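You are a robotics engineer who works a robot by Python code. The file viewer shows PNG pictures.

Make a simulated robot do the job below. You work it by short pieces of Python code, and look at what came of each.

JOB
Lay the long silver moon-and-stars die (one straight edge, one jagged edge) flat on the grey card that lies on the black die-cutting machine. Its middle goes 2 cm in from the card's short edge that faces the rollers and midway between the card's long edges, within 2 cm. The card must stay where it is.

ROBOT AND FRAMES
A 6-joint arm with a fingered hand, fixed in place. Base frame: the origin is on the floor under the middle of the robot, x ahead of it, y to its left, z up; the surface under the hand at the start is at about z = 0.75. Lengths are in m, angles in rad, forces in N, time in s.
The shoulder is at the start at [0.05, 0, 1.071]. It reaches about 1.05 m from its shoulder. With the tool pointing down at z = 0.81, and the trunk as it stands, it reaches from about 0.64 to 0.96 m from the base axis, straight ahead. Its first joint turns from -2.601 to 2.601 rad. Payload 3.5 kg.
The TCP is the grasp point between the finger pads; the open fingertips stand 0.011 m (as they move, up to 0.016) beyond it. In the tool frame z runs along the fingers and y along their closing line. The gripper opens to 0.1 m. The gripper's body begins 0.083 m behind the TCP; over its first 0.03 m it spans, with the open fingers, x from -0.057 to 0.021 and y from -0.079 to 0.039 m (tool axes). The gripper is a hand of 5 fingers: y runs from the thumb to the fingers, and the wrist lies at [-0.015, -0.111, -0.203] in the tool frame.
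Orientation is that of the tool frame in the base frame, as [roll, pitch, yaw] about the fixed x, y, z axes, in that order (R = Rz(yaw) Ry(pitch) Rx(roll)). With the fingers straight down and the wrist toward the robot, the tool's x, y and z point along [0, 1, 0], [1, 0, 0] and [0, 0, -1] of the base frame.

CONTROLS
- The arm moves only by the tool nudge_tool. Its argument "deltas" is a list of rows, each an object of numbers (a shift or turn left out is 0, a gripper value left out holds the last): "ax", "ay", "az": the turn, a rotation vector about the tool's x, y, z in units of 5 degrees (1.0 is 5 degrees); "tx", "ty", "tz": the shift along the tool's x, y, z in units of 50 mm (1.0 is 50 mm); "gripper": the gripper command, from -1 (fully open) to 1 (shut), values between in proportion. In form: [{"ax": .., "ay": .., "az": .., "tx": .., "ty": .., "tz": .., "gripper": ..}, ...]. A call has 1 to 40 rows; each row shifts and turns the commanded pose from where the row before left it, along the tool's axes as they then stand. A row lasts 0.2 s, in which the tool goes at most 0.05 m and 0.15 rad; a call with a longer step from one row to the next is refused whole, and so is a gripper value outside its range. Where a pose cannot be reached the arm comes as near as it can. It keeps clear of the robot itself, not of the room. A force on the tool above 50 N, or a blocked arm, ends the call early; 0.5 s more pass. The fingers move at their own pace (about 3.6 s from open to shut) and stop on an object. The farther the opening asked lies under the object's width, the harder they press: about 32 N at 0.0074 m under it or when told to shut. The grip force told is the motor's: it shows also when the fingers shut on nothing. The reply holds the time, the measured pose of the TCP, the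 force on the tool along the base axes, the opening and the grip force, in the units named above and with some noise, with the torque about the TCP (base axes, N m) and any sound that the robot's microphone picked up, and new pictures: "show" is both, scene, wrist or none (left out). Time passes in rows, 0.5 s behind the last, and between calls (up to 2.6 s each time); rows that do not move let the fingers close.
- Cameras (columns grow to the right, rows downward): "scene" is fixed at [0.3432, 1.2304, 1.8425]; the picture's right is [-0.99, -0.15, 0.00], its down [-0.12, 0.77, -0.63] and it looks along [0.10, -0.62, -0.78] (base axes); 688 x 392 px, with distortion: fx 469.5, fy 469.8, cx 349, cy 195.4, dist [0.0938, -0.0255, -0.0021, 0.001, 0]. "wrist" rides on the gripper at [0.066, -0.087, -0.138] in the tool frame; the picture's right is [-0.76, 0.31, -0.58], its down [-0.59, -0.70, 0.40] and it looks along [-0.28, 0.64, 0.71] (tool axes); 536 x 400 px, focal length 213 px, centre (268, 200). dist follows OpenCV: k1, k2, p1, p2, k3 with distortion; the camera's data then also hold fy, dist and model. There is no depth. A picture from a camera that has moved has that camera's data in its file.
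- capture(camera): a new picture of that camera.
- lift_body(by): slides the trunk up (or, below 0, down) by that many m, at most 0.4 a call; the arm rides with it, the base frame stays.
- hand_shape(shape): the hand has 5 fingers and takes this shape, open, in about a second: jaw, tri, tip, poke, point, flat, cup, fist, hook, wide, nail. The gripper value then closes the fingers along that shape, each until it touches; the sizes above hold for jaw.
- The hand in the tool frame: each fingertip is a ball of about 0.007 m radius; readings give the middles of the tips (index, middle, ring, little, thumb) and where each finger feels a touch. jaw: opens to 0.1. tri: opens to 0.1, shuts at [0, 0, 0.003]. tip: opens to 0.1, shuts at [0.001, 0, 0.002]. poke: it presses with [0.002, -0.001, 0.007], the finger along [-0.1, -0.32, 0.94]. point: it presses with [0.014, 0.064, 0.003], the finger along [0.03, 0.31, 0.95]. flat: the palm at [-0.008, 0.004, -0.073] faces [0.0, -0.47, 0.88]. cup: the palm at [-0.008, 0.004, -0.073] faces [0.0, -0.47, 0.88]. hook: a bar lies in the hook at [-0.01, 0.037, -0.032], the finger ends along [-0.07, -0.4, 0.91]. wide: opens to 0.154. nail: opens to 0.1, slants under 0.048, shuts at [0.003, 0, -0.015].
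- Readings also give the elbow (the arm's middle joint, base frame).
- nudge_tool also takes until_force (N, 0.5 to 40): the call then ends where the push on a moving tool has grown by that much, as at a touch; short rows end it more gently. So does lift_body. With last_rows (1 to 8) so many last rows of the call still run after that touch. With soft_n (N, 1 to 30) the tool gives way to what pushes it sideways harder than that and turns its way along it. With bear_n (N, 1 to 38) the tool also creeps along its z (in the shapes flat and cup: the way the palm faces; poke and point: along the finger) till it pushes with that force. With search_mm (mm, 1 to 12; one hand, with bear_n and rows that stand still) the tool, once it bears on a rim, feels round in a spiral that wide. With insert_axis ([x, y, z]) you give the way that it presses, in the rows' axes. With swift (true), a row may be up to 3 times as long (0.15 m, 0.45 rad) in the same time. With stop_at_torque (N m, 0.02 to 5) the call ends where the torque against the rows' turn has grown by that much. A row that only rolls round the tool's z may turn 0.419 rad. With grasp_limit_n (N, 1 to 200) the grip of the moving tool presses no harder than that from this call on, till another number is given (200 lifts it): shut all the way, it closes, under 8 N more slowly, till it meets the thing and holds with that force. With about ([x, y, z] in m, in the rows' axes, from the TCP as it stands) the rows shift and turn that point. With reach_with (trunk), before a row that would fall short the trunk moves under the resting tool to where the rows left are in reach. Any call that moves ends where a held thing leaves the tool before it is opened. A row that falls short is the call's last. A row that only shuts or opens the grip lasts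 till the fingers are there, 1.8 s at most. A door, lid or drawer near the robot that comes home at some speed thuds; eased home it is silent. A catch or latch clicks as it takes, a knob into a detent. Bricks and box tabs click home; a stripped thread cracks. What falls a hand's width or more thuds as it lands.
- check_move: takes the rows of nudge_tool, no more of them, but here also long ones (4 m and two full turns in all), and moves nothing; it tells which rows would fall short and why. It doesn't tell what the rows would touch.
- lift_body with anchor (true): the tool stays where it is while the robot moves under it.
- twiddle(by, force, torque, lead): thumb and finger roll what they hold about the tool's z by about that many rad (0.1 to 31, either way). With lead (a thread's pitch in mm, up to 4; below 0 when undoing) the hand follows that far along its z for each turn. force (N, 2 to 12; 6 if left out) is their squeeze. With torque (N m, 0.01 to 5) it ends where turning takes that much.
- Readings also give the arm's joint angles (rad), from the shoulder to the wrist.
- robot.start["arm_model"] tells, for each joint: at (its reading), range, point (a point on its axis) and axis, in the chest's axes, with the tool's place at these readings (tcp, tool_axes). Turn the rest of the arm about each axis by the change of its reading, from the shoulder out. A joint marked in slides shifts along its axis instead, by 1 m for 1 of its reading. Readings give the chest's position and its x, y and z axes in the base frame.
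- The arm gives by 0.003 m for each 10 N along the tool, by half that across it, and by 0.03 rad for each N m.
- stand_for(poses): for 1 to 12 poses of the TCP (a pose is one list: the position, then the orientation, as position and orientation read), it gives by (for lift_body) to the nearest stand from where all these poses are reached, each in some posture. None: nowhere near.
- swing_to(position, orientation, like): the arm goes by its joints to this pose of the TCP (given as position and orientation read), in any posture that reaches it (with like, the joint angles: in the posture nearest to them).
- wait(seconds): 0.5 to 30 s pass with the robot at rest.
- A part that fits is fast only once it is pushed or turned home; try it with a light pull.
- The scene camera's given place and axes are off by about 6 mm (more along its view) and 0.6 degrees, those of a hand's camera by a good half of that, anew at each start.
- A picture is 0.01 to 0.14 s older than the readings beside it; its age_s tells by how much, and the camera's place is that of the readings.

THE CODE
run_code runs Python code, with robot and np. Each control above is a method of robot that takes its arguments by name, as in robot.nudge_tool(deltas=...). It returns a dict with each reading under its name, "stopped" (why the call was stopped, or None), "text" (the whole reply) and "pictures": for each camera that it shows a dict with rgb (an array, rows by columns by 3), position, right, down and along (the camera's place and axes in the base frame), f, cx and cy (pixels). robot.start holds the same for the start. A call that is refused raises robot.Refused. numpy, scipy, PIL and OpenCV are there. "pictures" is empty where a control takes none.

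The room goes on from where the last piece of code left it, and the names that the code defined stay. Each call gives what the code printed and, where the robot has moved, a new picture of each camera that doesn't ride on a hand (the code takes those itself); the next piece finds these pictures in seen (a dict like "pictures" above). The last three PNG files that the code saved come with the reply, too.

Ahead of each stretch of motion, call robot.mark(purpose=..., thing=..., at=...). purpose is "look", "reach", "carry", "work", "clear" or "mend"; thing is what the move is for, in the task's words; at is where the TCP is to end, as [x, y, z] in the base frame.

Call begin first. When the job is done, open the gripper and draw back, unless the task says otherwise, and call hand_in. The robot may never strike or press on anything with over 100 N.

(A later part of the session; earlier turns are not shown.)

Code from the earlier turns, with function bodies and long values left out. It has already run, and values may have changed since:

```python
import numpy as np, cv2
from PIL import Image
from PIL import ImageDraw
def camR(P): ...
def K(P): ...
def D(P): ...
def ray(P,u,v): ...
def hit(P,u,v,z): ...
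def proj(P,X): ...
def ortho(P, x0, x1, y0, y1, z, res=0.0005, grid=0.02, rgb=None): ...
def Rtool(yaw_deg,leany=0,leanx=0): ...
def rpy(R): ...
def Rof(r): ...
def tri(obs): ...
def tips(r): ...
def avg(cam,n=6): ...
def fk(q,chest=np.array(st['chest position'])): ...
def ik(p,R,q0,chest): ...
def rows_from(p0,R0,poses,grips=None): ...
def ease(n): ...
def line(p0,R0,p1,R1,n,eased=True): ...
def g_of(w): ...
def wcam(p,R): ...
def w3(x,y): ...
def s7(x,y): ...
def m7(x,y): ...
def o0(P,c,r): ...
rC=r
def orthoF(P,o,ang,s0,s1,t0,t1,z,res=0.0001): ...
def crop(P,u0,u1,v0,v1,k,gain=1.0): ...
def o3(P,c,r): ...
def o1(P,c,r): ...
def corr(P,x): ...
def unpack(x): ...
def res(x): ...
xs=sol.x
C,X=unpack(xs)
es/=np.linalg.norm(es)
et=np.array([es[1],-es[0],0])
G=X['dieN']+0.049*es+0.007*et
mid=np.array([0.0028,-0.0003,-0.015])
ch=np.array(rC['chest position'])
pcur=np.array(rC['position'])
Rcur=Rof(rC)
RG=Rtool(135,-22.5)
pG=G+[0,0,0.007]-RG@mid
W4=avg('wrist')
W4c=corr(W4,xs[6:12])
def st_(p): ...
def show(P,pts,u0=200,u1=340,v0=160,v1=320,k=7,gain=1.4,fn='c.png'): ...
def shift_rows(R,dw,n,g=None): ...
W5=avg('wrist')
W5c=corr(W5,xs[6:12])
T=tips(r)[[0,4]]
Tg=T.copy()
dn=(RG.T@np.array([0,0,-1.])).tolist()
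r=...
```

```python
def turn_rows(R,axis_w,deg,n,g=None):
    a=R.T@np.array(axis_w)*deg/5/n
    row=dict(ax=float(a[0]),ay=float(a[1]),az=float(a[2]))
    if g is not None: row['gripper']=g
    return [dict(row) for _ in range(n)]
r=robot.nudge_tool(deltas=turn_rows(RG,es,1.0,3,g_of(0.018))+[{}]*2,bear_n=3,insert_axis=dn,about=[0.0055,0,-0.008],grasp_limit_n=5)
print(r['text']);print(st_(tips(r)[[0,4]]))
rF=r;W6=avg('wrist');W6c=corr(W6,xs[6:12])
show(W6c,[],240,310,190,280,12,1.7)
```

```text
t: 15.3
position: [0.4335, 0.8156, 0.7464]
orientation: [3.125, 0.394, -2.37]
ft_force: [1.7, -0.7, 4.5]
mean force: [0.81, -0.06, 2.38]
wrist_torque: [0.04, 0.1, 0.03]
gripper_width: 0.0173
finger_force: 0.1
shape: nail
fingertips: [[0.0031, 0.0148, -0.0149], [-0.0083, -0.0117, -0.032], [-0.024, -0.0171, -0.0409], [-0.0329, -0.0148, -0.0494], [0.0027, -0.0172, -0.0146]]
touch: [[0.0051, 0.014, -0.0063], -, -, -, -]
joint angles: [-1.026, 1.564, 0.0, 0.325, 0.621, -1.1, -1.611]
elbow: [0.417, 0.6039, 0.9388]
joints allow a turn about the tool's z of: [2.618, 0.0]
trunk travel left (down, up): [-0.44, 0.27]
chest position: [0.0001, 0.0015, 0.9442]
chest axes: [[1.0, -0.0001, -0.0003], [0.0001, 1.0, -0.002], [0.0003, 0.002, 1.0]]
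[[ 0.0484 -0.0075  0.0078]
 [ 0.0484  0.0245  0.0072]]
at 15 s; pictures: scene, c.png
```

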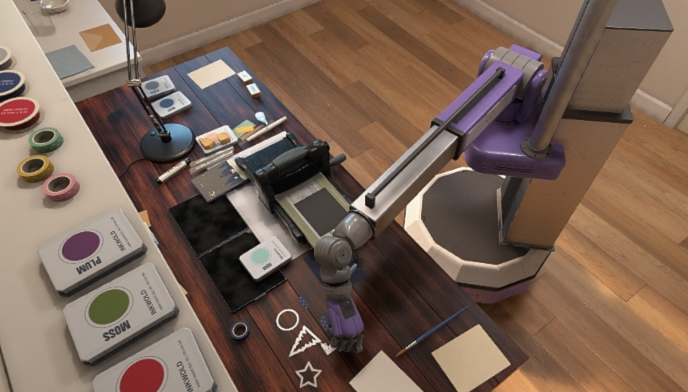

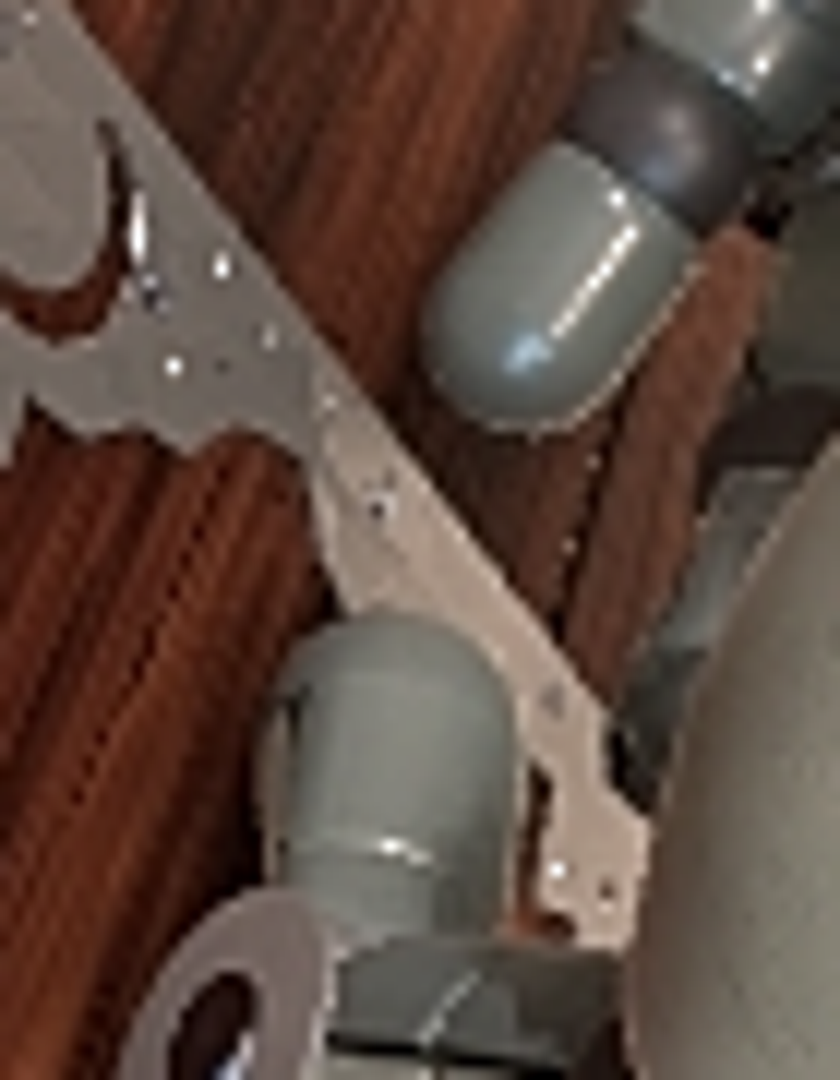

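```python
r=robot.nudge_tool(deltas=turn_rows(RG,es,1.6,3)+[{}]*2,bear_n=3,insert_axis=dn,about=[0.0055,0.012,-0.007])
print(r['text']);print(st_(tips(r)[[0,4]]))
```

```text
t: 16.5
position: [0.4332, 0.8161, 0.7468]
orientation: [3.092, 0.398, -2.374]
ft_force: [0.8, -0.5, 4.0]
mean force: [0.55, -1.1, 3.52]
wrist_torque: [0.01, 0.06, 0.01]
gripper_width: 0.0189
finger_force: 0.0
shape: nail
fingertips: [[0.0037, 0.0169, -0.0141], [-0.0083, -0.0117, -0.032], [-0.024, -0.0171, -0.0409], [-0.0332, -0.0148, -0.0489], [0.0027, -0.0172, -0.0146]]
touch: [[0.0058, 0.0163, -0.0061], -, -, -, [0.0081, -0.0193, -0.0082]]
joint angles: [-1.018, 1.559, 0.0, 0.325, 0.663, -1.096, -1.635]
elbow: [0.4216, 0.5985, 0.9366]
joints allow a turn about the tool's z of: [2.618, 0.0]
trunk travel left (down, up): [-0.44, 0.27]
chest position: [-0.0, 0.0015, 0.9441]
chest axes: [[1.0, 0.0, -0.0002], [0.0, 1.0, -0.002], [0.0002, 0.002, 1.0]]
[[ 0.0481 -0.0097  0.0078]
 [ 0.0487  0.0244  0.0071]]
at 17 s; pictures: scene
```

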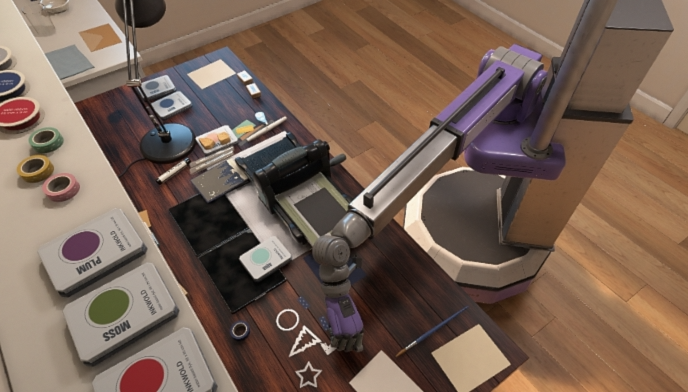

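```python
r=robot.nudge_tool(deltas=turn_rows(RG,es,1.3,3,1.0)+[{'gripper':1.0}]*4,bear_n=3,insert_axis=dn,about=[0.0055,0.004,-0.007],grasp_limit_n=5)
print(r['text']);print(st_(tips(r)[[0,4]]))
rH=r;W7=avg('wrist');W7c=corr(W7,xs[6:12])
show(W7c,[X['dieN'],X['dieF'],X['dieM']],210,320,170,290,9,1.5)
```

```text
t: 18.1
position: [0.4332, 0.8158, 0.7461]
orientation: [3.073, 0.394, -2.382]
ft_force: [1.1, 0.0, 3.1]
mean force: [0.15, -0.57, 2.92]
wrist_torque: [-0.02, 0.03, 0.01]
gripper_width: 0.0016
finger_force: 0.1
shape: nail
fingertips: [[0.0046, 0.0075, -0.0164], [-0.0083, -0.0117, -0.032], [-0.024, -0.0171, -0.0409], [-0.0332, -0.0148, -0.0489], [0.0018, -0.0063, -0.0159]]
touch: [[0.004, 0.0042, -0.0123], -, -, -, [0.0059, -0.0042, -0.009]]
joint angles: [-1.014, 1.557, 0.0, 0.323, 0.682, -1.096, -1.641]
elbow: [0.4228, 0.5948, 0.9356]
joints allow a turn about the tool's z of: [1.047, 0.0]
trunk travel left (down, up): [-0.44, 0.27]
chest position: [0.0001, 0.0016, 0.9441]
chest axes: [[1.0, 0.0, -0.0003], [0.0, 1.0, -0.0021], [0.0003, 0.0021, 1.0]]
[[0.0462 0.0002 0.0086]
 [0.0489 0.014  0.0083]]
at 18 s; pictures: scene, c.png
```

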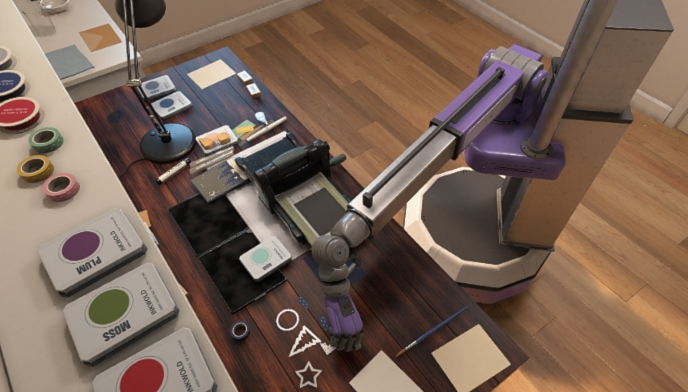

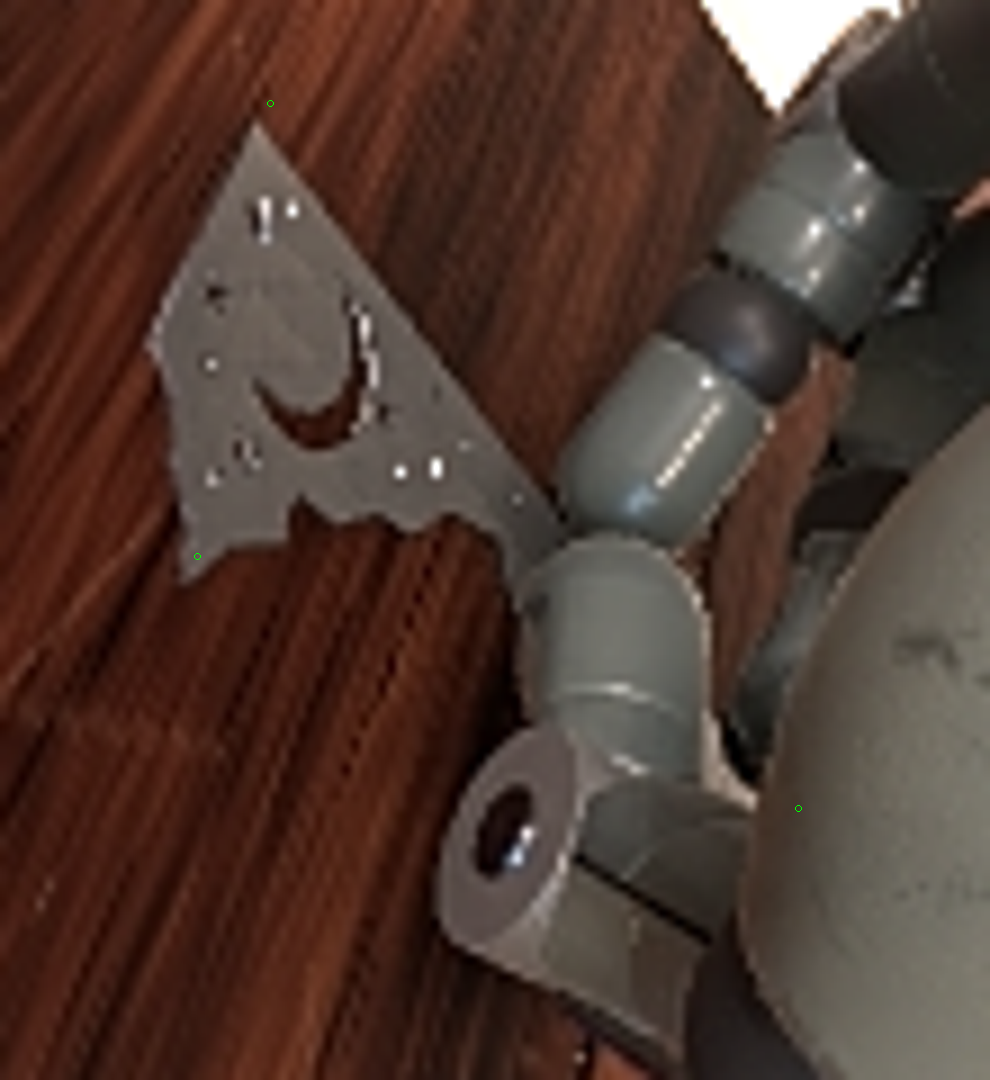

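```python
pcur=np.array(rH['position']);Rcur=Rof(rH)
m0=pcur+Rcur@mid
dirn=np.array([np.cos(np.radians(237)),np.sin(np.radians(237)),0])
m1=m0+0.082*dirn;RU=Rtool(135,0)
robot.mark(purpose='mend',thing='long silver moon-and-stars die',at=(m1-RU@mid).tolist())
path=[(m-R@mid,R) for m,R in line(m0,Rcur,m1,RU,16,eased=False)]
dragrows=rows_from(pcur,Rcur,path)
r=robot.nudge_tool(deltas=dragrows[:4],bear_n=3,insert_axis=(path[2][1].T@[0,0,-1.]).tolist())
print(r['text']);print(st_(tips(r)[[0,4]]))
W8=avg('wrist');W8c=corr(W8,xs[6:12])
show(W8c,[X['dieN'],X['dieF'],X['dieM']],210,320,170,290,9,1.5)
```

```text
t: 19.5
position: [0.4202, 0.7992, 0.7449]
orientation: [3.085, 0.299, -2.379]
ft_force: [-0.3, -0.5, 1.3]
wrist_torque: [0.0, -0.01, 0.0]
gripper_width: 0.0
finger_force: 4.2
shape: nail
fingertips: [[0.005, 0.0063, -0.0159], [-0.0079, -0.015, -0.0412], [-0.0224, -0.0188, -0.0487], [-0.032, -0.0162, -0.057], [0.0018, -0.0063, -0.0159]]
touch: [-, -, -, -, [0.0053, -0.003, -0.0129]]
joint angles: [-1.012, 1.564, 0.0, 0.319, 0.667, -1.175, -1.571]
elbow: [0.4216, 0.5922, 0.9372]
joints allow a turn about the tool's z of: [2.793, 0.0]
trunk travel left (down, up): [-0.44, 0.27]
chest position: [0.0001, 0.0017, 0.9441]
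chest axes: [[1.0, 0.0, -0.0003], [0.0, 1.0, -0.0022], [0.0003, 0.0022, 1.0]]
[[0.0264 0.0036 0.0076]
 [0.0293 0.0163 0.0079]]
at 19 s; pictures: scene, c.png
```

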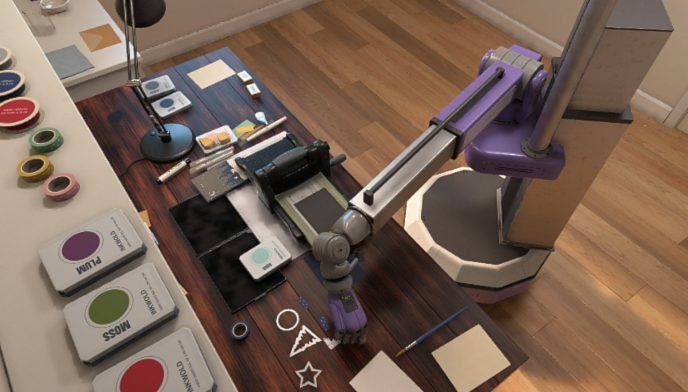

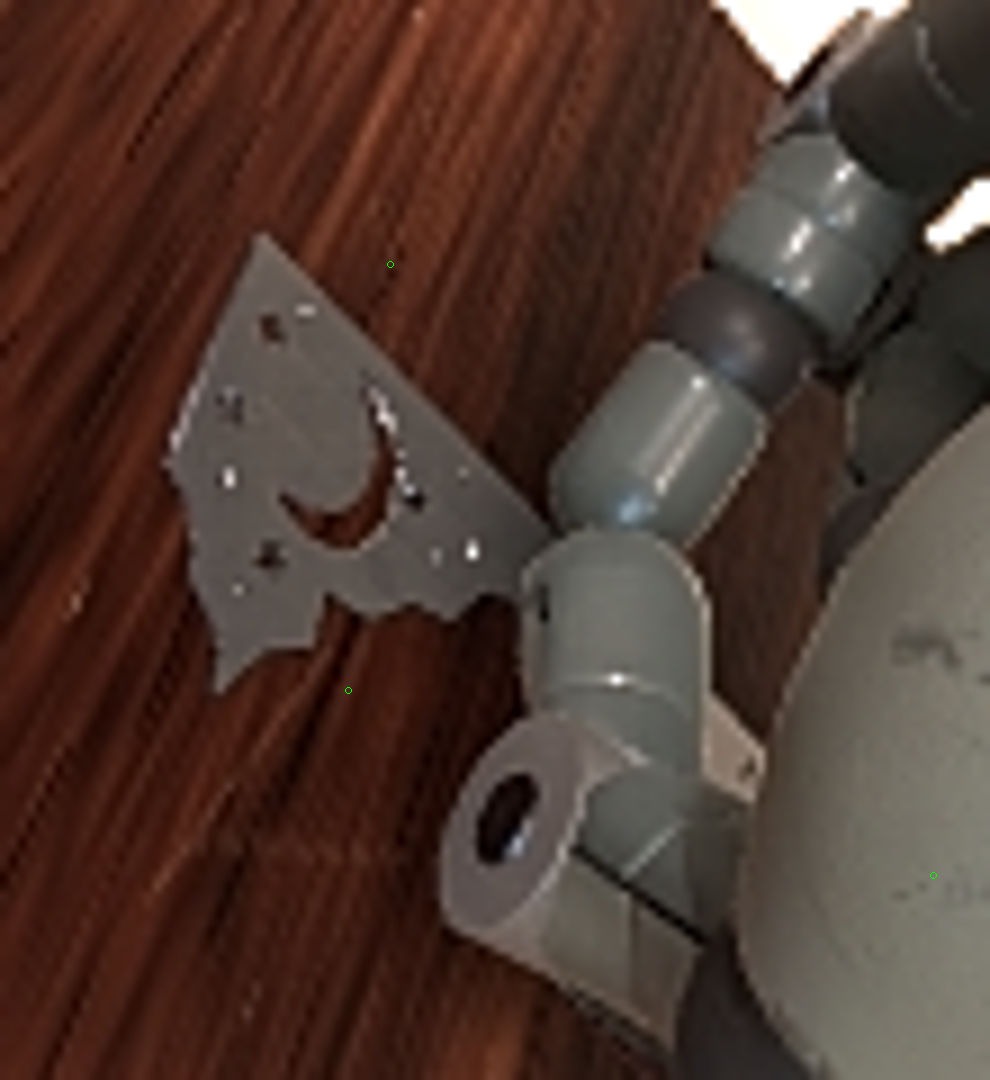

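```python
def cp(x,y,u0=210,v0=170,k=9): return (u0+x/k-.5,v0+y/k-.5)
ZT=0.7513
def diepose(P,n,m,e):
    N=hit(P,*n,ZT);M=hit(P,*m,ZT);E=hit(P,*e,ZT)
    a=np.degrees(np.arctan2(*(E-N)[[1,0]]));print('N',N.round(4),'NM',np.linalg.norm(M-N).round(4),np.degrees(np.arctan2(*(M-N)[[1,0]])).round(1),'edge',a.round(1));return N,a
def rel(N,a,p):
    a=np.radians(a);q=np.atleast_2d(p)-N;return np.c_[q@[np.cos(a),np.sin(a),0],q@[np.sin(a),-np.cos(a),0],q[:,2]].round(4)
N,a=diepose(W7c,cp(256,118),cp(184,588),cp(560,520));print(rel(N,a,tips(rH)[[0,4]]))
N,a=diepose(W8c,cp(260,231),cp(217,697),cp(548,528));print(rel(N,a,tips(r)[[0,4]]))
```

```text
N [0.3897 0.7784 0.7513] NM 0.0364 -24.2 edge 45.3
[[ 0.0467 -0.0021  0.0086]
 [ 0.0494  0.0117  0.0084]]
N [0.3856 0.7654 0.7513] NM 0.036 -22.1 edge 47.0
[[ 0.039  -0.0036  0.0076]
 [ 0.0416  0.0091  0.0079]]
at 19 s; pictures: none, as the robot has not moved
```

```python
r=robot.nudge_tool(deltas=dragrows[4:10],bear_n=3.5,insert_axis=(path[7][1].T@[0,0,-1.]).tolist())
print(r['text']);print(st_(tips(r)[[0,4]]))
W9=avg('wrist');W9c=corr(W9,xs[6:12])
show(W9c,[N],210,320,170,290,9,1.5)
```

```text
t: 21.1
position: [0.4029, 0.772, 0.7432]
orientation: [3.11, 0.146, -2.37]
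ft_force: [0.3, 1.1, 2.1]
wrist_torque: [-0.02, 0.03, 0.02]
gripper_width: 0.0
finger_force: 5.5
shape: nail
fingertips: [[0.0054, 0.006, -0.0172], [-0.0072, -0.0152, -0.046], [-0.0228, -0.0191, -0.053], [-0.0315, -0.0173, -0.0606], [0.0029, -0.0039, -0.0175]]
joint angles: [-1.009, 1.569, 0.0, 0.318, 0.649, -1.306, -1.475]
elbow: [0.4213, 0.5896, 0.9441]
joints allow a turn about the tool's z of: [2.793, -0.175]
trunk travel left (down, up): [-0.44, 0.27]
chest position: [-0.0, 0.0016, 0.9441]
chest axes: [[1.0, 0.0, -0.0003], [0.0, 1.0, -0.0021], [0.0003, 0.0021, 1.0]]
[[-0.0035  0.0105  0.0083]
 [-0.0012  0.0204  0.0086]]
at 21 s; pictures: scene, c.png
```

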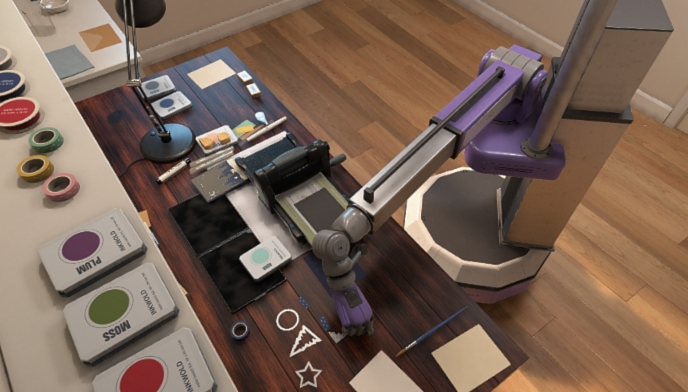

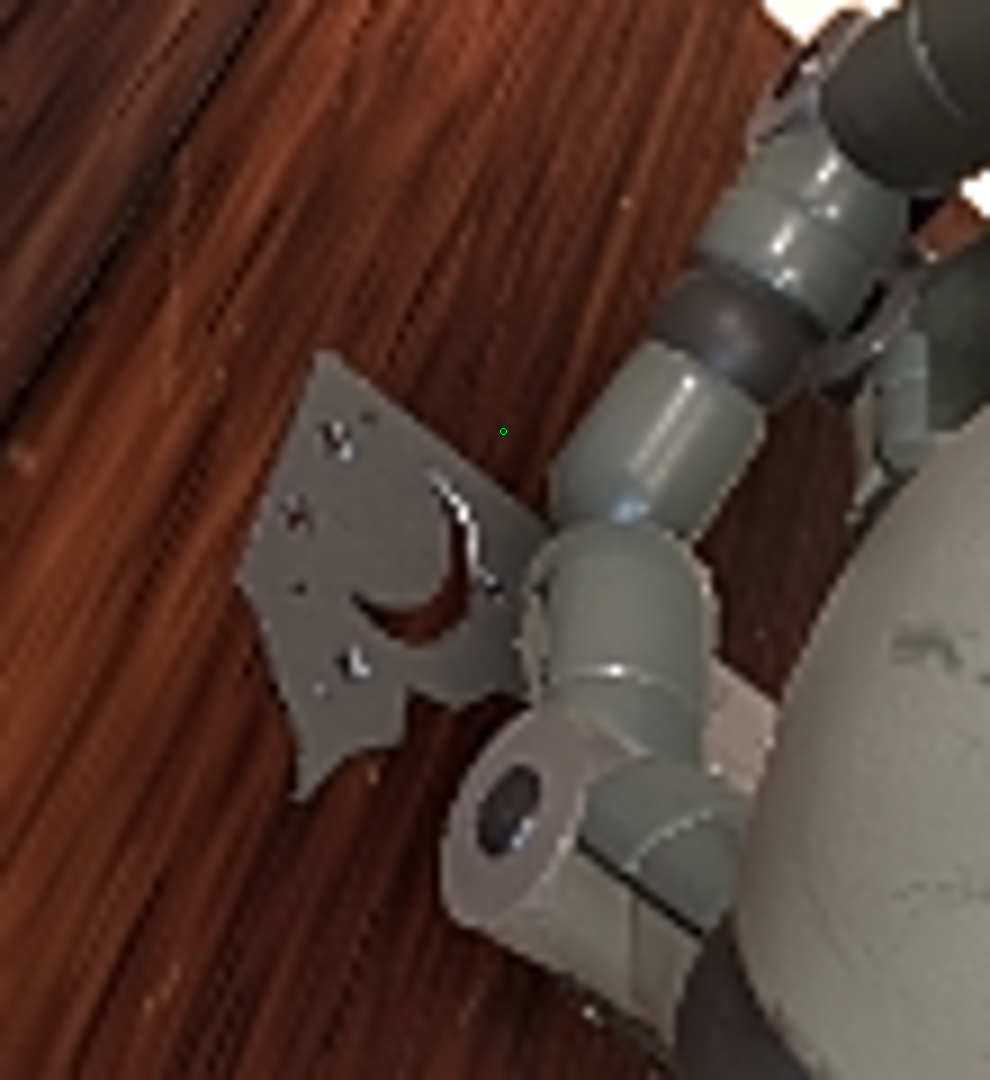

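```python
rI=r
N,a=diepose(W9c,cp(321,346),cp(297,804),cp(545,518));print(rel(N,a,tips(r)[[0,4]]))
def need(N,a,s=0.05):
    e=np.array([np.cos(np.radians(a)),np.sin(np.radians(a)),0]);t=np.array([e[1],-e[0],0]);G=N+s*e+0.007*t
    for ly in (0,-5,-10):
        R=Rtool(a+90,ly);print(ly,G.round(4),ik(G+[0,0,.007]-R@mid,R,np.array(rC['joint angles']),ch).round(3))
need(N,a)
ortho(W9c,0.33,0.53,0.68,0.88,ZT,0.00025,0.02).save('o.png')
Sx=corr(avg('scene'),xs[:6]);ortho(Sx,0.33,0.53,0.68,0.88,ZT,0.00025,0.02).save('o2.png')
Image.fromarray(np.hstack([crop(P,255,305,200,280,10,1.8) for P in (W7,W8,W9)])).save('c.png')
```

```text
N [0.3764 0.7475 0.7513] NM 0.0365 -22.1 edge 49.2
[[ 0.0285 -0.002   0.0083]
 [ 0.0301  0.008   0.0087]]
0 [0.4143 0.7808 0.7513] [-1.002  1.572 -0.     0.375  0.641 -1.486 -1.454]
-5 [0.4143 0.7808 0.7513] [-1.005  1.573  0.     0.359  0.634 -1.415 -1.503]
-10 [0.4143 0.7808 0.7513] [-1.008  1.572 -0.     0.343  0.631 -1.344 -1.553]
at 21 s; pictures: o.png, o2.png, c.png
```

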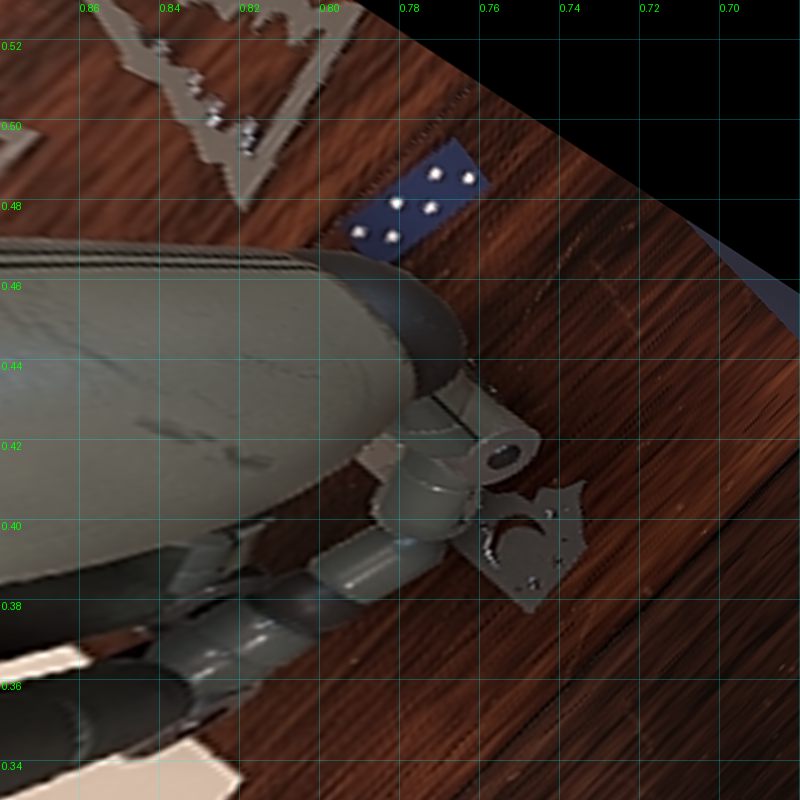

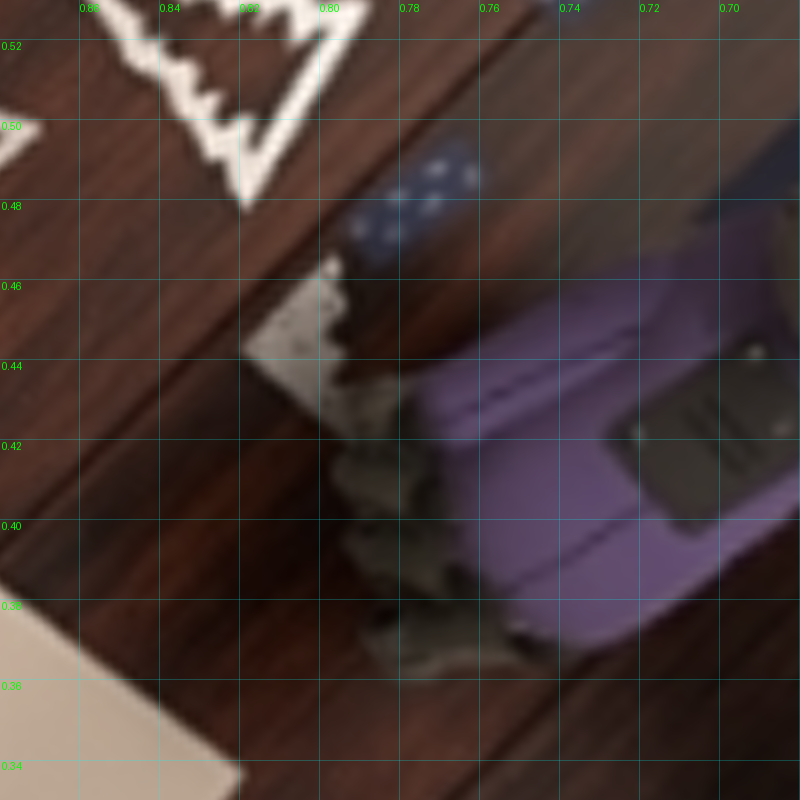

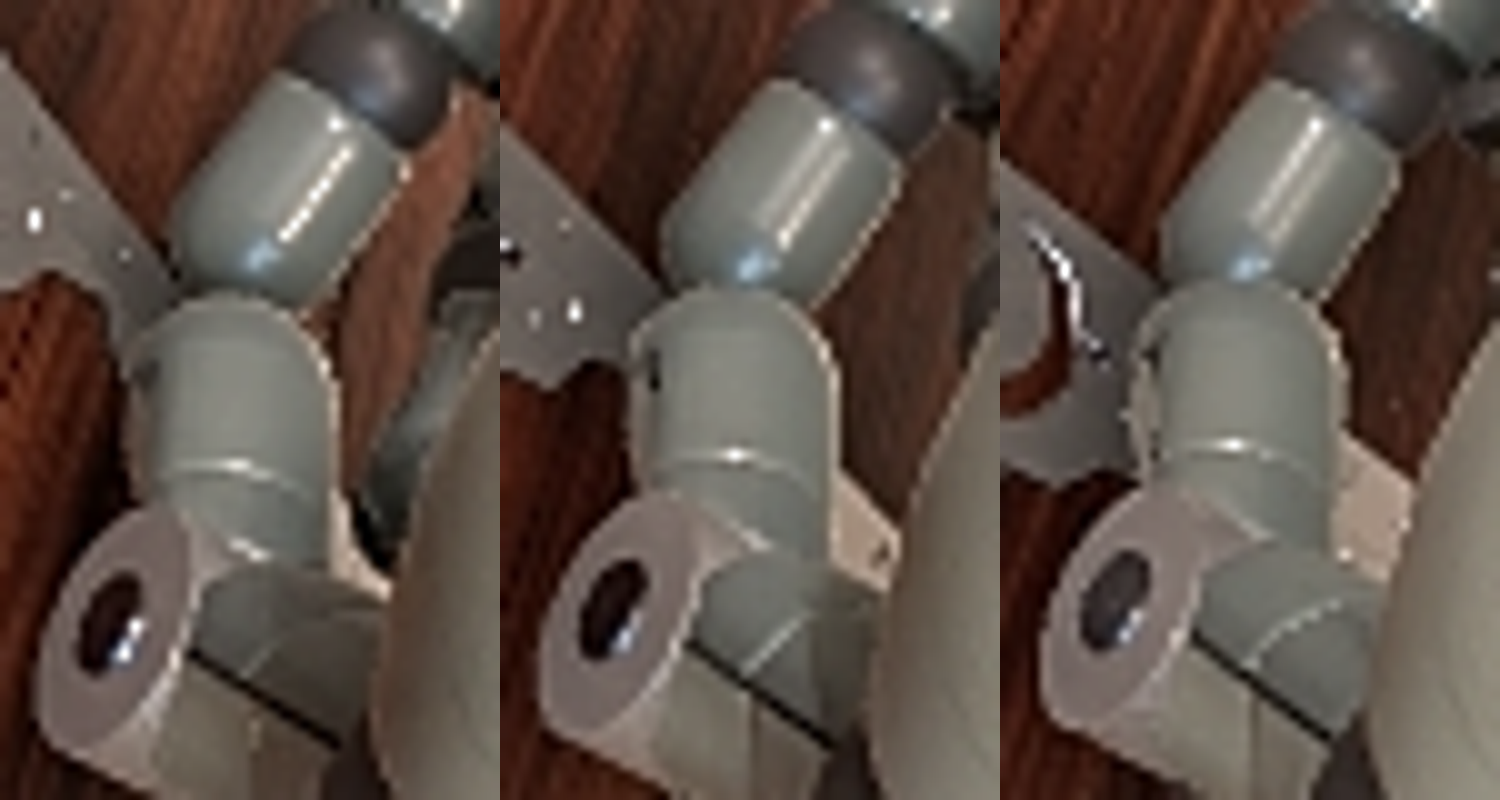

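```python
pcur=np.array(rI['position']);Rcur=Rof(rI)
m0=pcur+Rcur@mid
dirn=np.array([np.cos(np.radians(225)),np.sin(np.radians(225)),0])
RU=Rtool(135,0,1.0)
print((RU@np.array([0,-.02,0]))[2],(Rcur@np.array([0,-.02,0]))[2])
m1=m0+0.04*dirn
robot.mark(purpose='mend',thing='long silver moon-and-stars die',at=(m0+0.058*dirn-RU@mid).tolist())
path=[(m-R@mid,R) for m,R in line(m0,Rcur,m1,RU,12,eased=False)]
r=robot.nudge_tool(deltas=[{}]+rows_from(pcur,Rcur,path),bear_n=5)
print(r['text']);rJ=r
W10=avg('wrist');W10c=corr(W10,xs[6:12])
show(W10c,[N],210,320,170,290,9,1.5)
Sx=corr(avg('scene'),xs[:6]);ortho(Sx,0.31,0.51,0.66,0.86,ZT,0.00025,0.02).save('o2.png')
```

```text
0.00034904812874567024 -0.000625026750737412
t: 24.2
position: [0.3735, 0.7427, 0.7412]
orientation: [-3.125, 0.003, -2.356]
ft_force: [0.8, 0.7, 5.7]
wrist_torque: [-0.01, 0.07, -0.04]
gripper_width: 0.0
finger_force: 4.8
shape: nail
fingertips: [[0.0054, 0.006, -0.0172], [-0.0078, -0.0147, -0.0427], [-0.0224, -0.0187, -0.0505], [-0.0315, -0.0177, -0.0584], [0.0018, -0.0065, -0.0167]]
touch: [[0.0069, 0.0015, -0.013], -, -, -, [0.0028, -0.0032, -0.0133]]
joint angles: [-1.025, 1.574, 0.0, 0.309, 0.614, -1.429, -1.377]
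elbow: [0.4079, 0.5898, 0.9467]
joints allow a turn about the tool's z of: [2.793, -0.175]
trunk travel left (down, up): [-0.44, 0.27]
chest position: [-0.0, 0.0015, 0.9441]
chest axes: [[1.0, 0.0, -0.0002], [0.0, 1.0, -0.002], [0.0002, 0.002, 1.0]]
at 24 s; pictures: scene, c.png, o2.png
```

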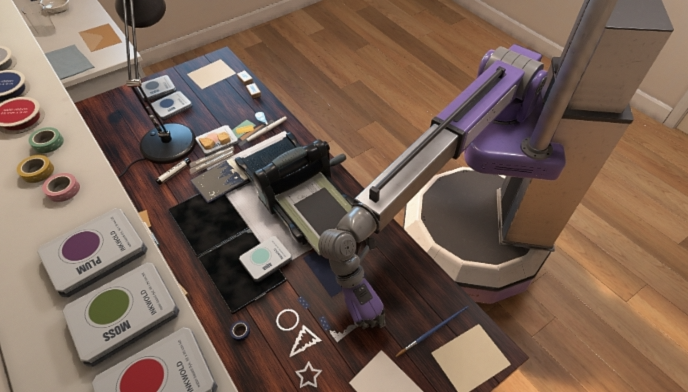

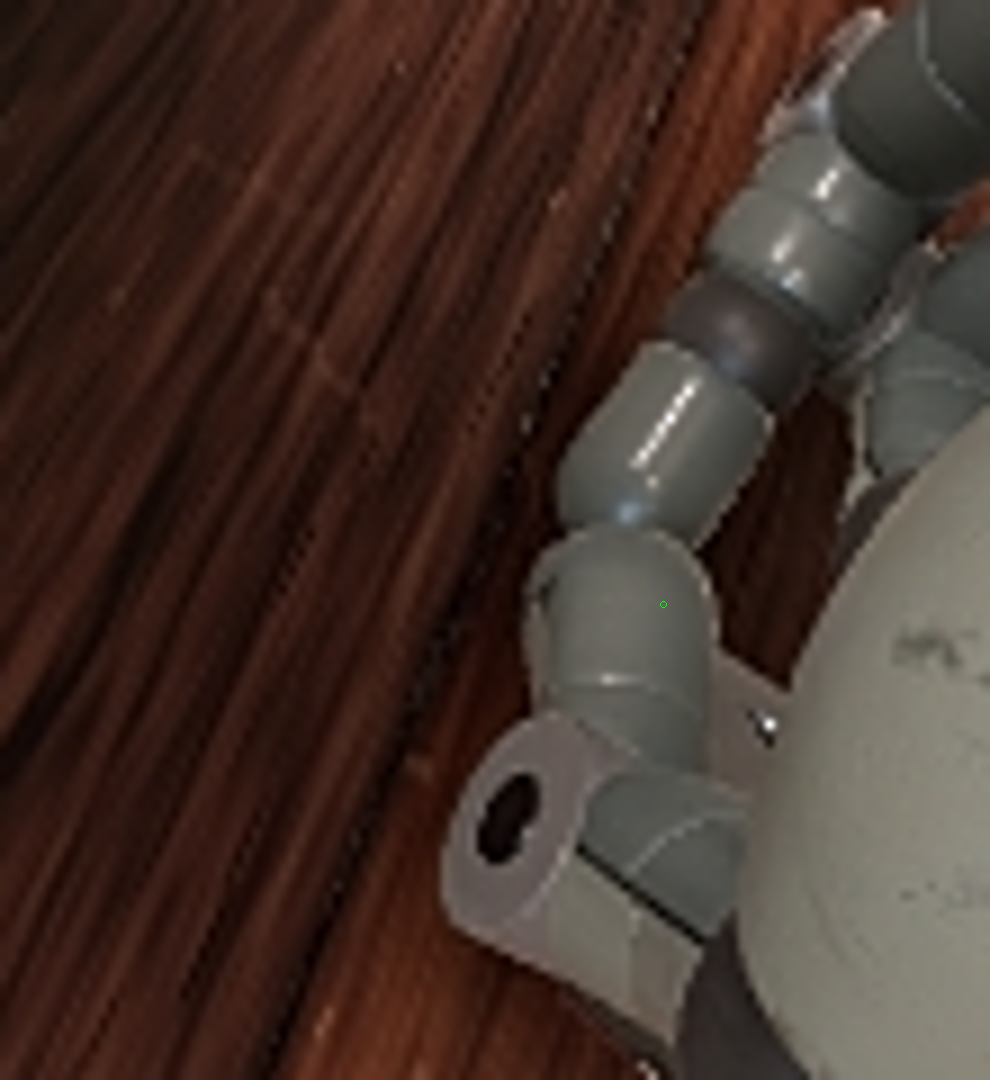

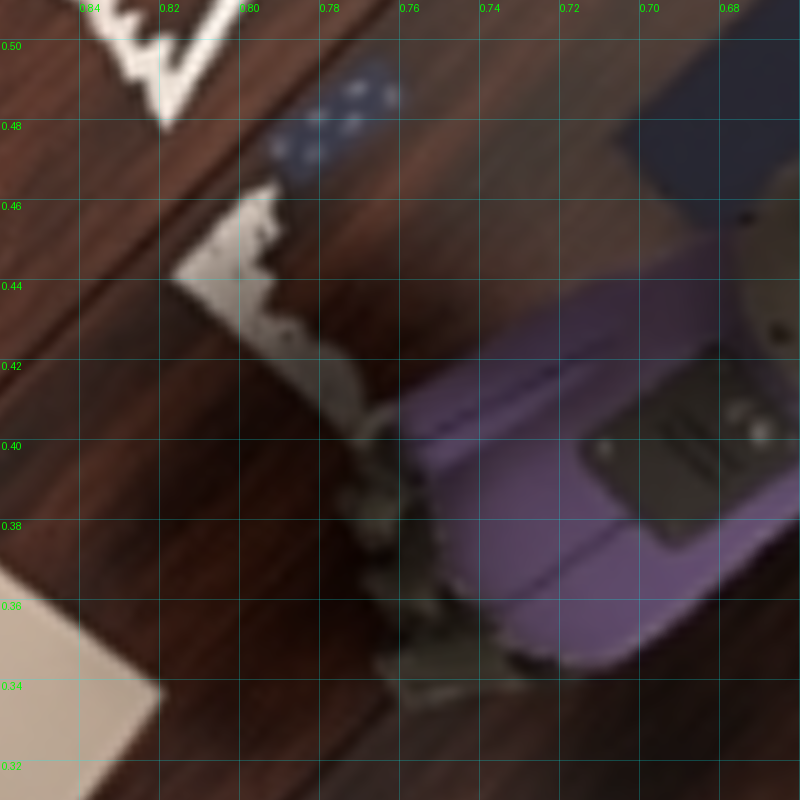

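```python
a=48.8;e=np.array([np.cos(np.radians(a)),np.sin(np.radians(a)),0]);t=np.array([e[1],-e[0],0])
N=np.array([0.3755,0.7445,ZT])
G=N+0.0115*e+0.0165*t
RU=Rtool(138,0,0)
pG=G+[0,0,0.0075]-RU@mid
print(G,pG,ik(pG,RU,np.array(rJ['joint angles']),ch).round(3))
pcur=np.array(rJ['position']);Rcur=Rof(rJ)
robot.mark(purpose='reach',thing='long silver moon-and-stars die',at=pG.tolist())
p1=pcur+[0,0,0.007]
path=[(p1,Rcur)]+line(p1,Rcur,pG+[0,0,0.007],RU,6)
r=robot.nudge_tool(deltas=rows_from(pcur,Rcur,path,[1.0]+[g_of(0.044)]*6)+[{'gripper':g_of(0.044)}])
print(r['text']);rK=r
W11=avg('wrist');W11c=corr(W11,xs[6:12])
T=tips(r)[[0,4]];Tg=T.copy();Tg[:,2]=ZT
show(W11c,[N,G,*Tg],210,320,170,290,9,1.5)
Sx=corr(avg('scene'),xs[:6])
Image.fromarray(np.hstack([np.array(ortho(P,0.33,0.49,0.68,0.84,ZT,0.00025,0.02)) for P in (Sx,W11c)])).save('o2.png')
```

```text
[0.39548977 0.7422844  0.7513    ] [0.3971404  0.74456594 0.7438    ] [-0.996  1.572 -0.     0.331  0.64  -1.478 -1.442]
t: 26.0
position: [0.397, 0.7442, 0.7487]
orientation: [-3.14, 0.0, -2.302]
ft_force: [0.3, -0.5, -0.2]
wrist_torque: [-0.01, 0.03, 0.0]
gripper_width: 0.0432
finger_force: 0.1
shape: nail
fingertips: [[0.0018, 0.0288, -0.0143], [-0.009, -0.0119, -0.032], [-0.0239, -0.0169, -0.0414], [-0.0329, -0.0162, -0.0486], [0.0015, -0.0291, -0.0124]]
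joint angles: [-0.995, 1.583, 0.0, 0.328, 0.639, -1.484, -1.442]
elbow: [0.4347, 0.5926, 0.9546]
joints allow a turn about the tool's z of: [2.793, 0.0]
trunk travel left (down, up): [-0.44, 0.27]
chest position: [0.0002, 0.0018, 0.9441]
chest axes: [[1.0, 0.0, -0.0004], [0.0, 1.0, -0.0023], [0.0004, 0.0023, 1.0]]
at 26 s; pictures: scene, c.png, o2.png
```

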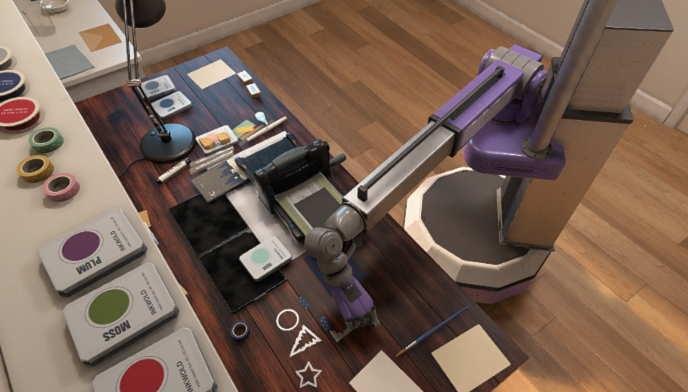

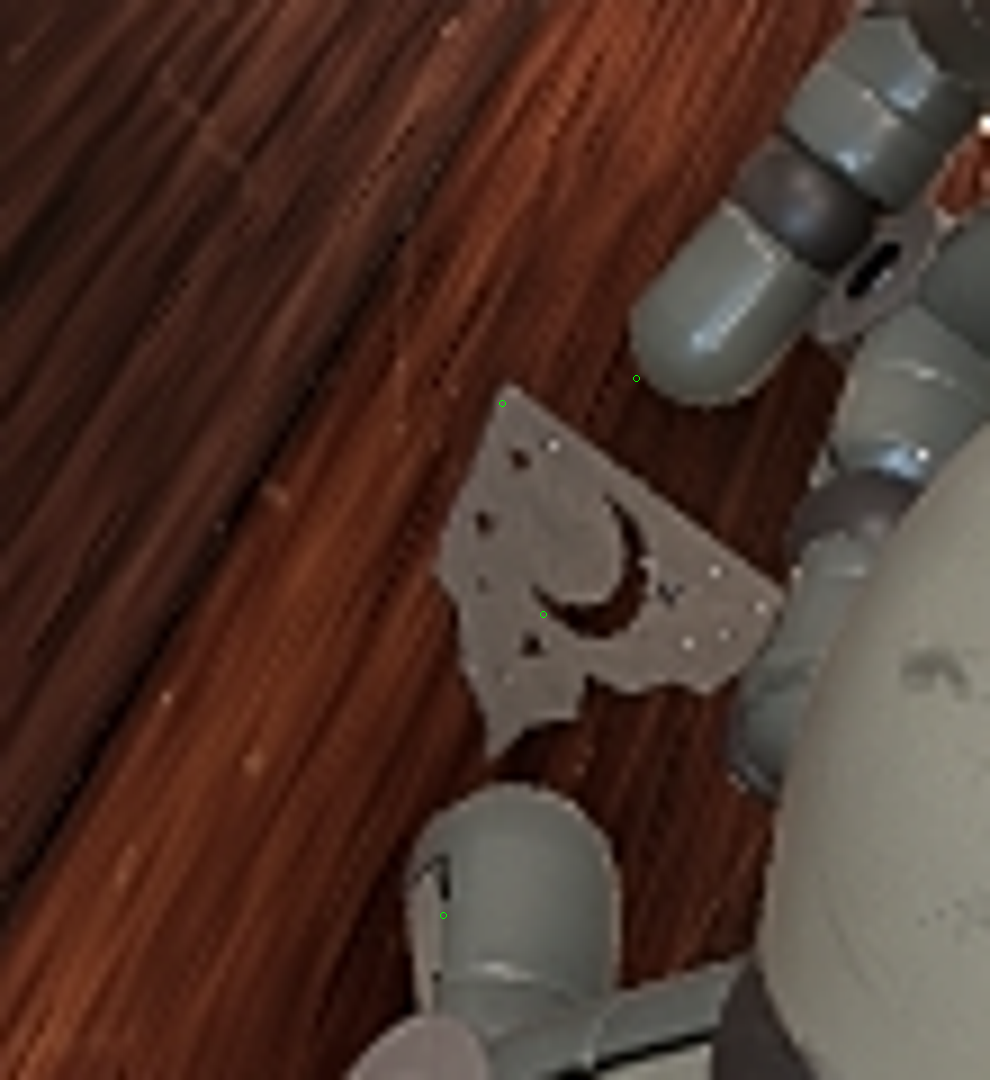

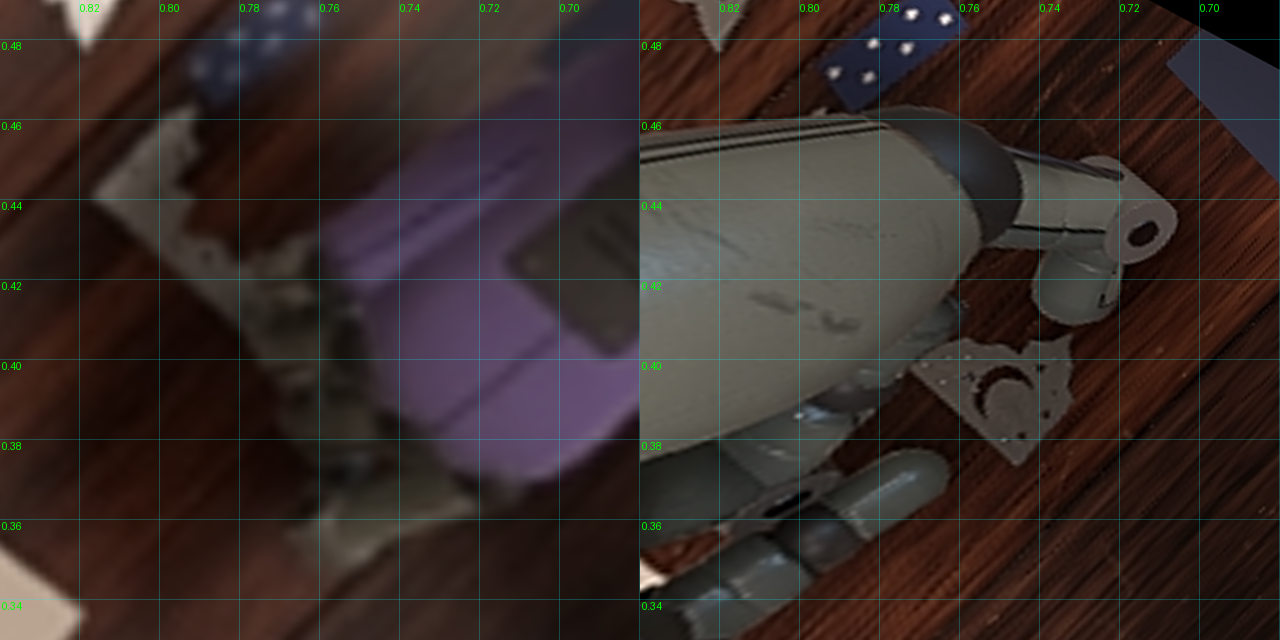

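```python
N,a=diepose(W11c,cp(507,380),cp(490,762),cp(782,596));print(rel(N,a,tips(rK)[[0,4]]))
r=robot.nudge_tool(deltas=shift_rows(RU,np.array([0,0,-0.0015])-0.0005*t,2)+shift_rows(RU,[0,0,-0.001],8),until_force=3);print(r['text'])
print(rel(N,a,tips(r)[[0,4]]))
```

```text
N [0.3732 0.7459 0.7513] NM 0.0363 -22.2 edge 46.5
[[ 0.0125 -0.0103  0.0117]
 [ 0.0144  0.0475  0.0098]]
t: 27.8
position: [0.3971, 0.7434, 0.7447]
orientation: [-3.14, 0.0, -2.302]
ft_force: [0.3, -0.5, 0.2]
wrist_torque: [-0.01, 0.0, 0.03]
gripper_width: 0.0439
finger_force: 0.1
shape: nail
fingertips: [[0.0018, 0.0288, -0.0143], [-0.009, -0.0119, -0.032], [-0.0239, -0.0169, -0.0414], [-0.0329, -0.0162, -0.0486], [0.0022, -0.0288, -0.0135]]
touch: [[0.0051, 0.0306, -0.0049], -, -, -, [-0.0025, -0.0224, -0.0047]]
joint angles: [-0.997, 1.578, 0.0, 0.328, 0.639, -1.478, -1.443]
elbow: [0.4336, 0.5949, 0.9498]
joints allow a turn about the tool's z of: [2.793, 0.0]
trunk travel left (down, up): [-0.44, 0.27]
chest position: [0.0001, 0.0017, 0.9441]
chest axes: [[1.0, 0.0, -0.0004], [0.0, 1.0, -0.0023], [0.0004, 0.0023, 1.0]]
stopped in row 6: the force on the tool changed by as much as was asked; the commanded pose now lies on the row's line, as far along as the tool got
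[[ 0.012  -0.0097  0.0077]
 [ 0.0132  0.0479  0.0069]]
at 28 s; pictures: scene
```

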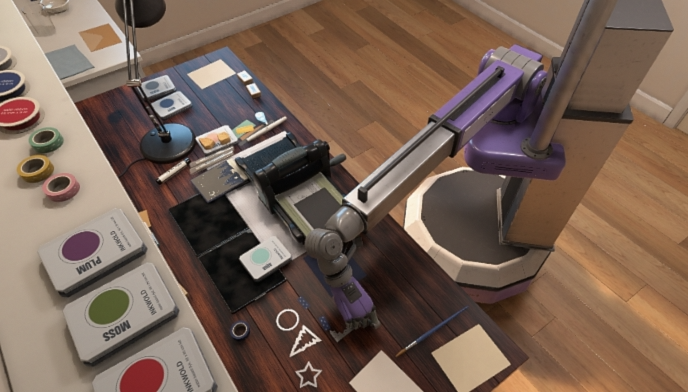

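```python
r=robot.nudge_tool(deltas=shift_rows(RU,0.0006*t,2,g_of(0.030))+[{}]*5,bear_n=3.5,grasp_limit_n=5);print(r['text'])
print(rel(N,a,tips(r)[[0,4]]))
W12=avg('wrist');W12c=corr(W12,xs[6:12])
show(W12c,[N],230,320,185,290,10,1.6)
```

```text
t: 30.0
position: [0.3983, 0.7422, 0.745]
orientation: [-3.141, 0.0, -2.302]
ft_force: [0.7, -1.6, 3.6]
mean force: [0.45, -1.22, 4.55]
wrist_torque: [0.06, 0.11, 0.0]
gripper_width: 0.0303
finger_force: 0.1
shape: nail
fingertips: [[0.0025, 0.0221, -0.0146], [-0.0072, -0.0116, -0.0323], [-0.0241, -0.0175, -0.0403], [-0.0329, -0.0162, -0.0486], [0.002, -0.0225, -0.0148]]
touch: [[0.0048, 0.0222, -0.0062], -, -, -, -]
joint angles: [-0.995, 1.576, 0.0, 0.328, 0.641, -1.478, -1.445]
elbow: [0.4415, 0.5937, 0.9502]
joints allow a turn about the tool's z of: [2.793, 0.0]
trunk travel left (down, up): [-0.44, 0.27]
chest position: [0.0001, 0.0014, 0.9441]
chest axes: [[1.0, -0.0001, -0.0003], [0.0001, 1.0, -0.0019], [0.0003, 0.0019, 1.0]]
[[ 0.0115 -0.0013  0.0083]
 [ 0.0132  0.0433  0.0085]]
at 30 s; pictures: scene, c.png
```

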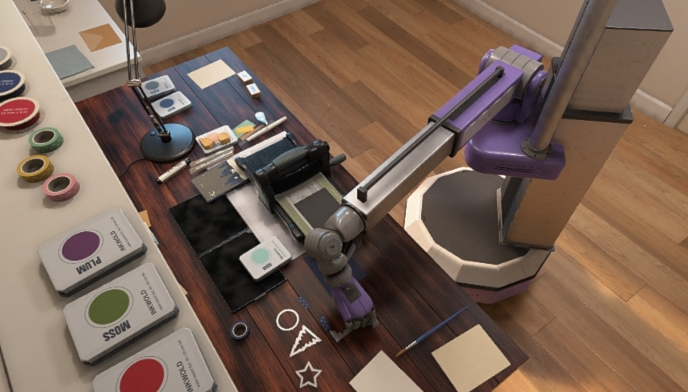

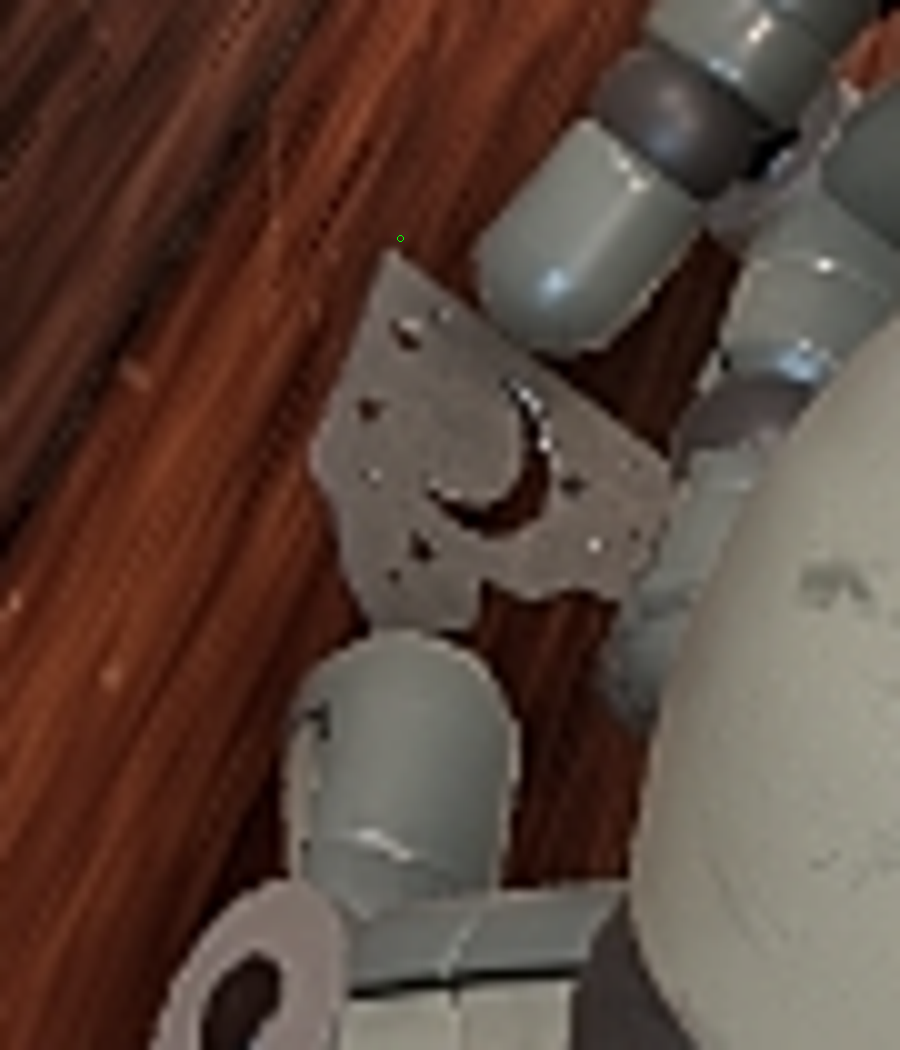

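```python
r=robot.nudge_tool(deltas=turn_rows(RU,e,1.3,2)+[{}]*3,bear_n=3.5,about=[0.0045,0.012,-0.006]);print(r['text'])
print(rel(N,a,tips(r)[[0,4]]))
```

```text
t: 31.2
position: [0.3974, 0.7434, 0.7441]
orientation: [3.119, -0.002, -2.3]
ft_force: [0.8, -0.5, 4.3]
mean force: [0.63, -1.05, 3.54]
wrist_torque: [0.02, 0.09, -0.01]
gripper_width: 0.0307
finger_force: 0.0
shape: nail
fingertips: [[0.0015, 0.0226, -0.013], [-0.0072, -0.0116, -0.0323], [-0.0241, -0.0175, -0.0403], [-0.0329, -0.0162, -0.0486], [0.002, -0.0225, -0.0148]]
touch: [[0.0051, 0.0227, -0.0045], -, -, -, -]
joint angles: [-0.99, 1.573, 0.0, 0.328, 0.665, -1.48, -1.454]
elbow: [0.44, 0.5935, 0.948]
joints allow a turn about the tool's z of: [2.793, 0.0]
trunk travel left (down, up): [-0.44, 0.27]
chest position: [0.0001, 0.0015, 0.9441]
chest axes: [[1.0, 0.0, -0.0003], [0.0, 1.0, -0.002], [0.0003, 0.002, 1.0]]
[[ 0.0127 -0.003   0.0063]
 [ 0.0135  0.0421  0.0071]]
at 31 s; pictures: scene
```

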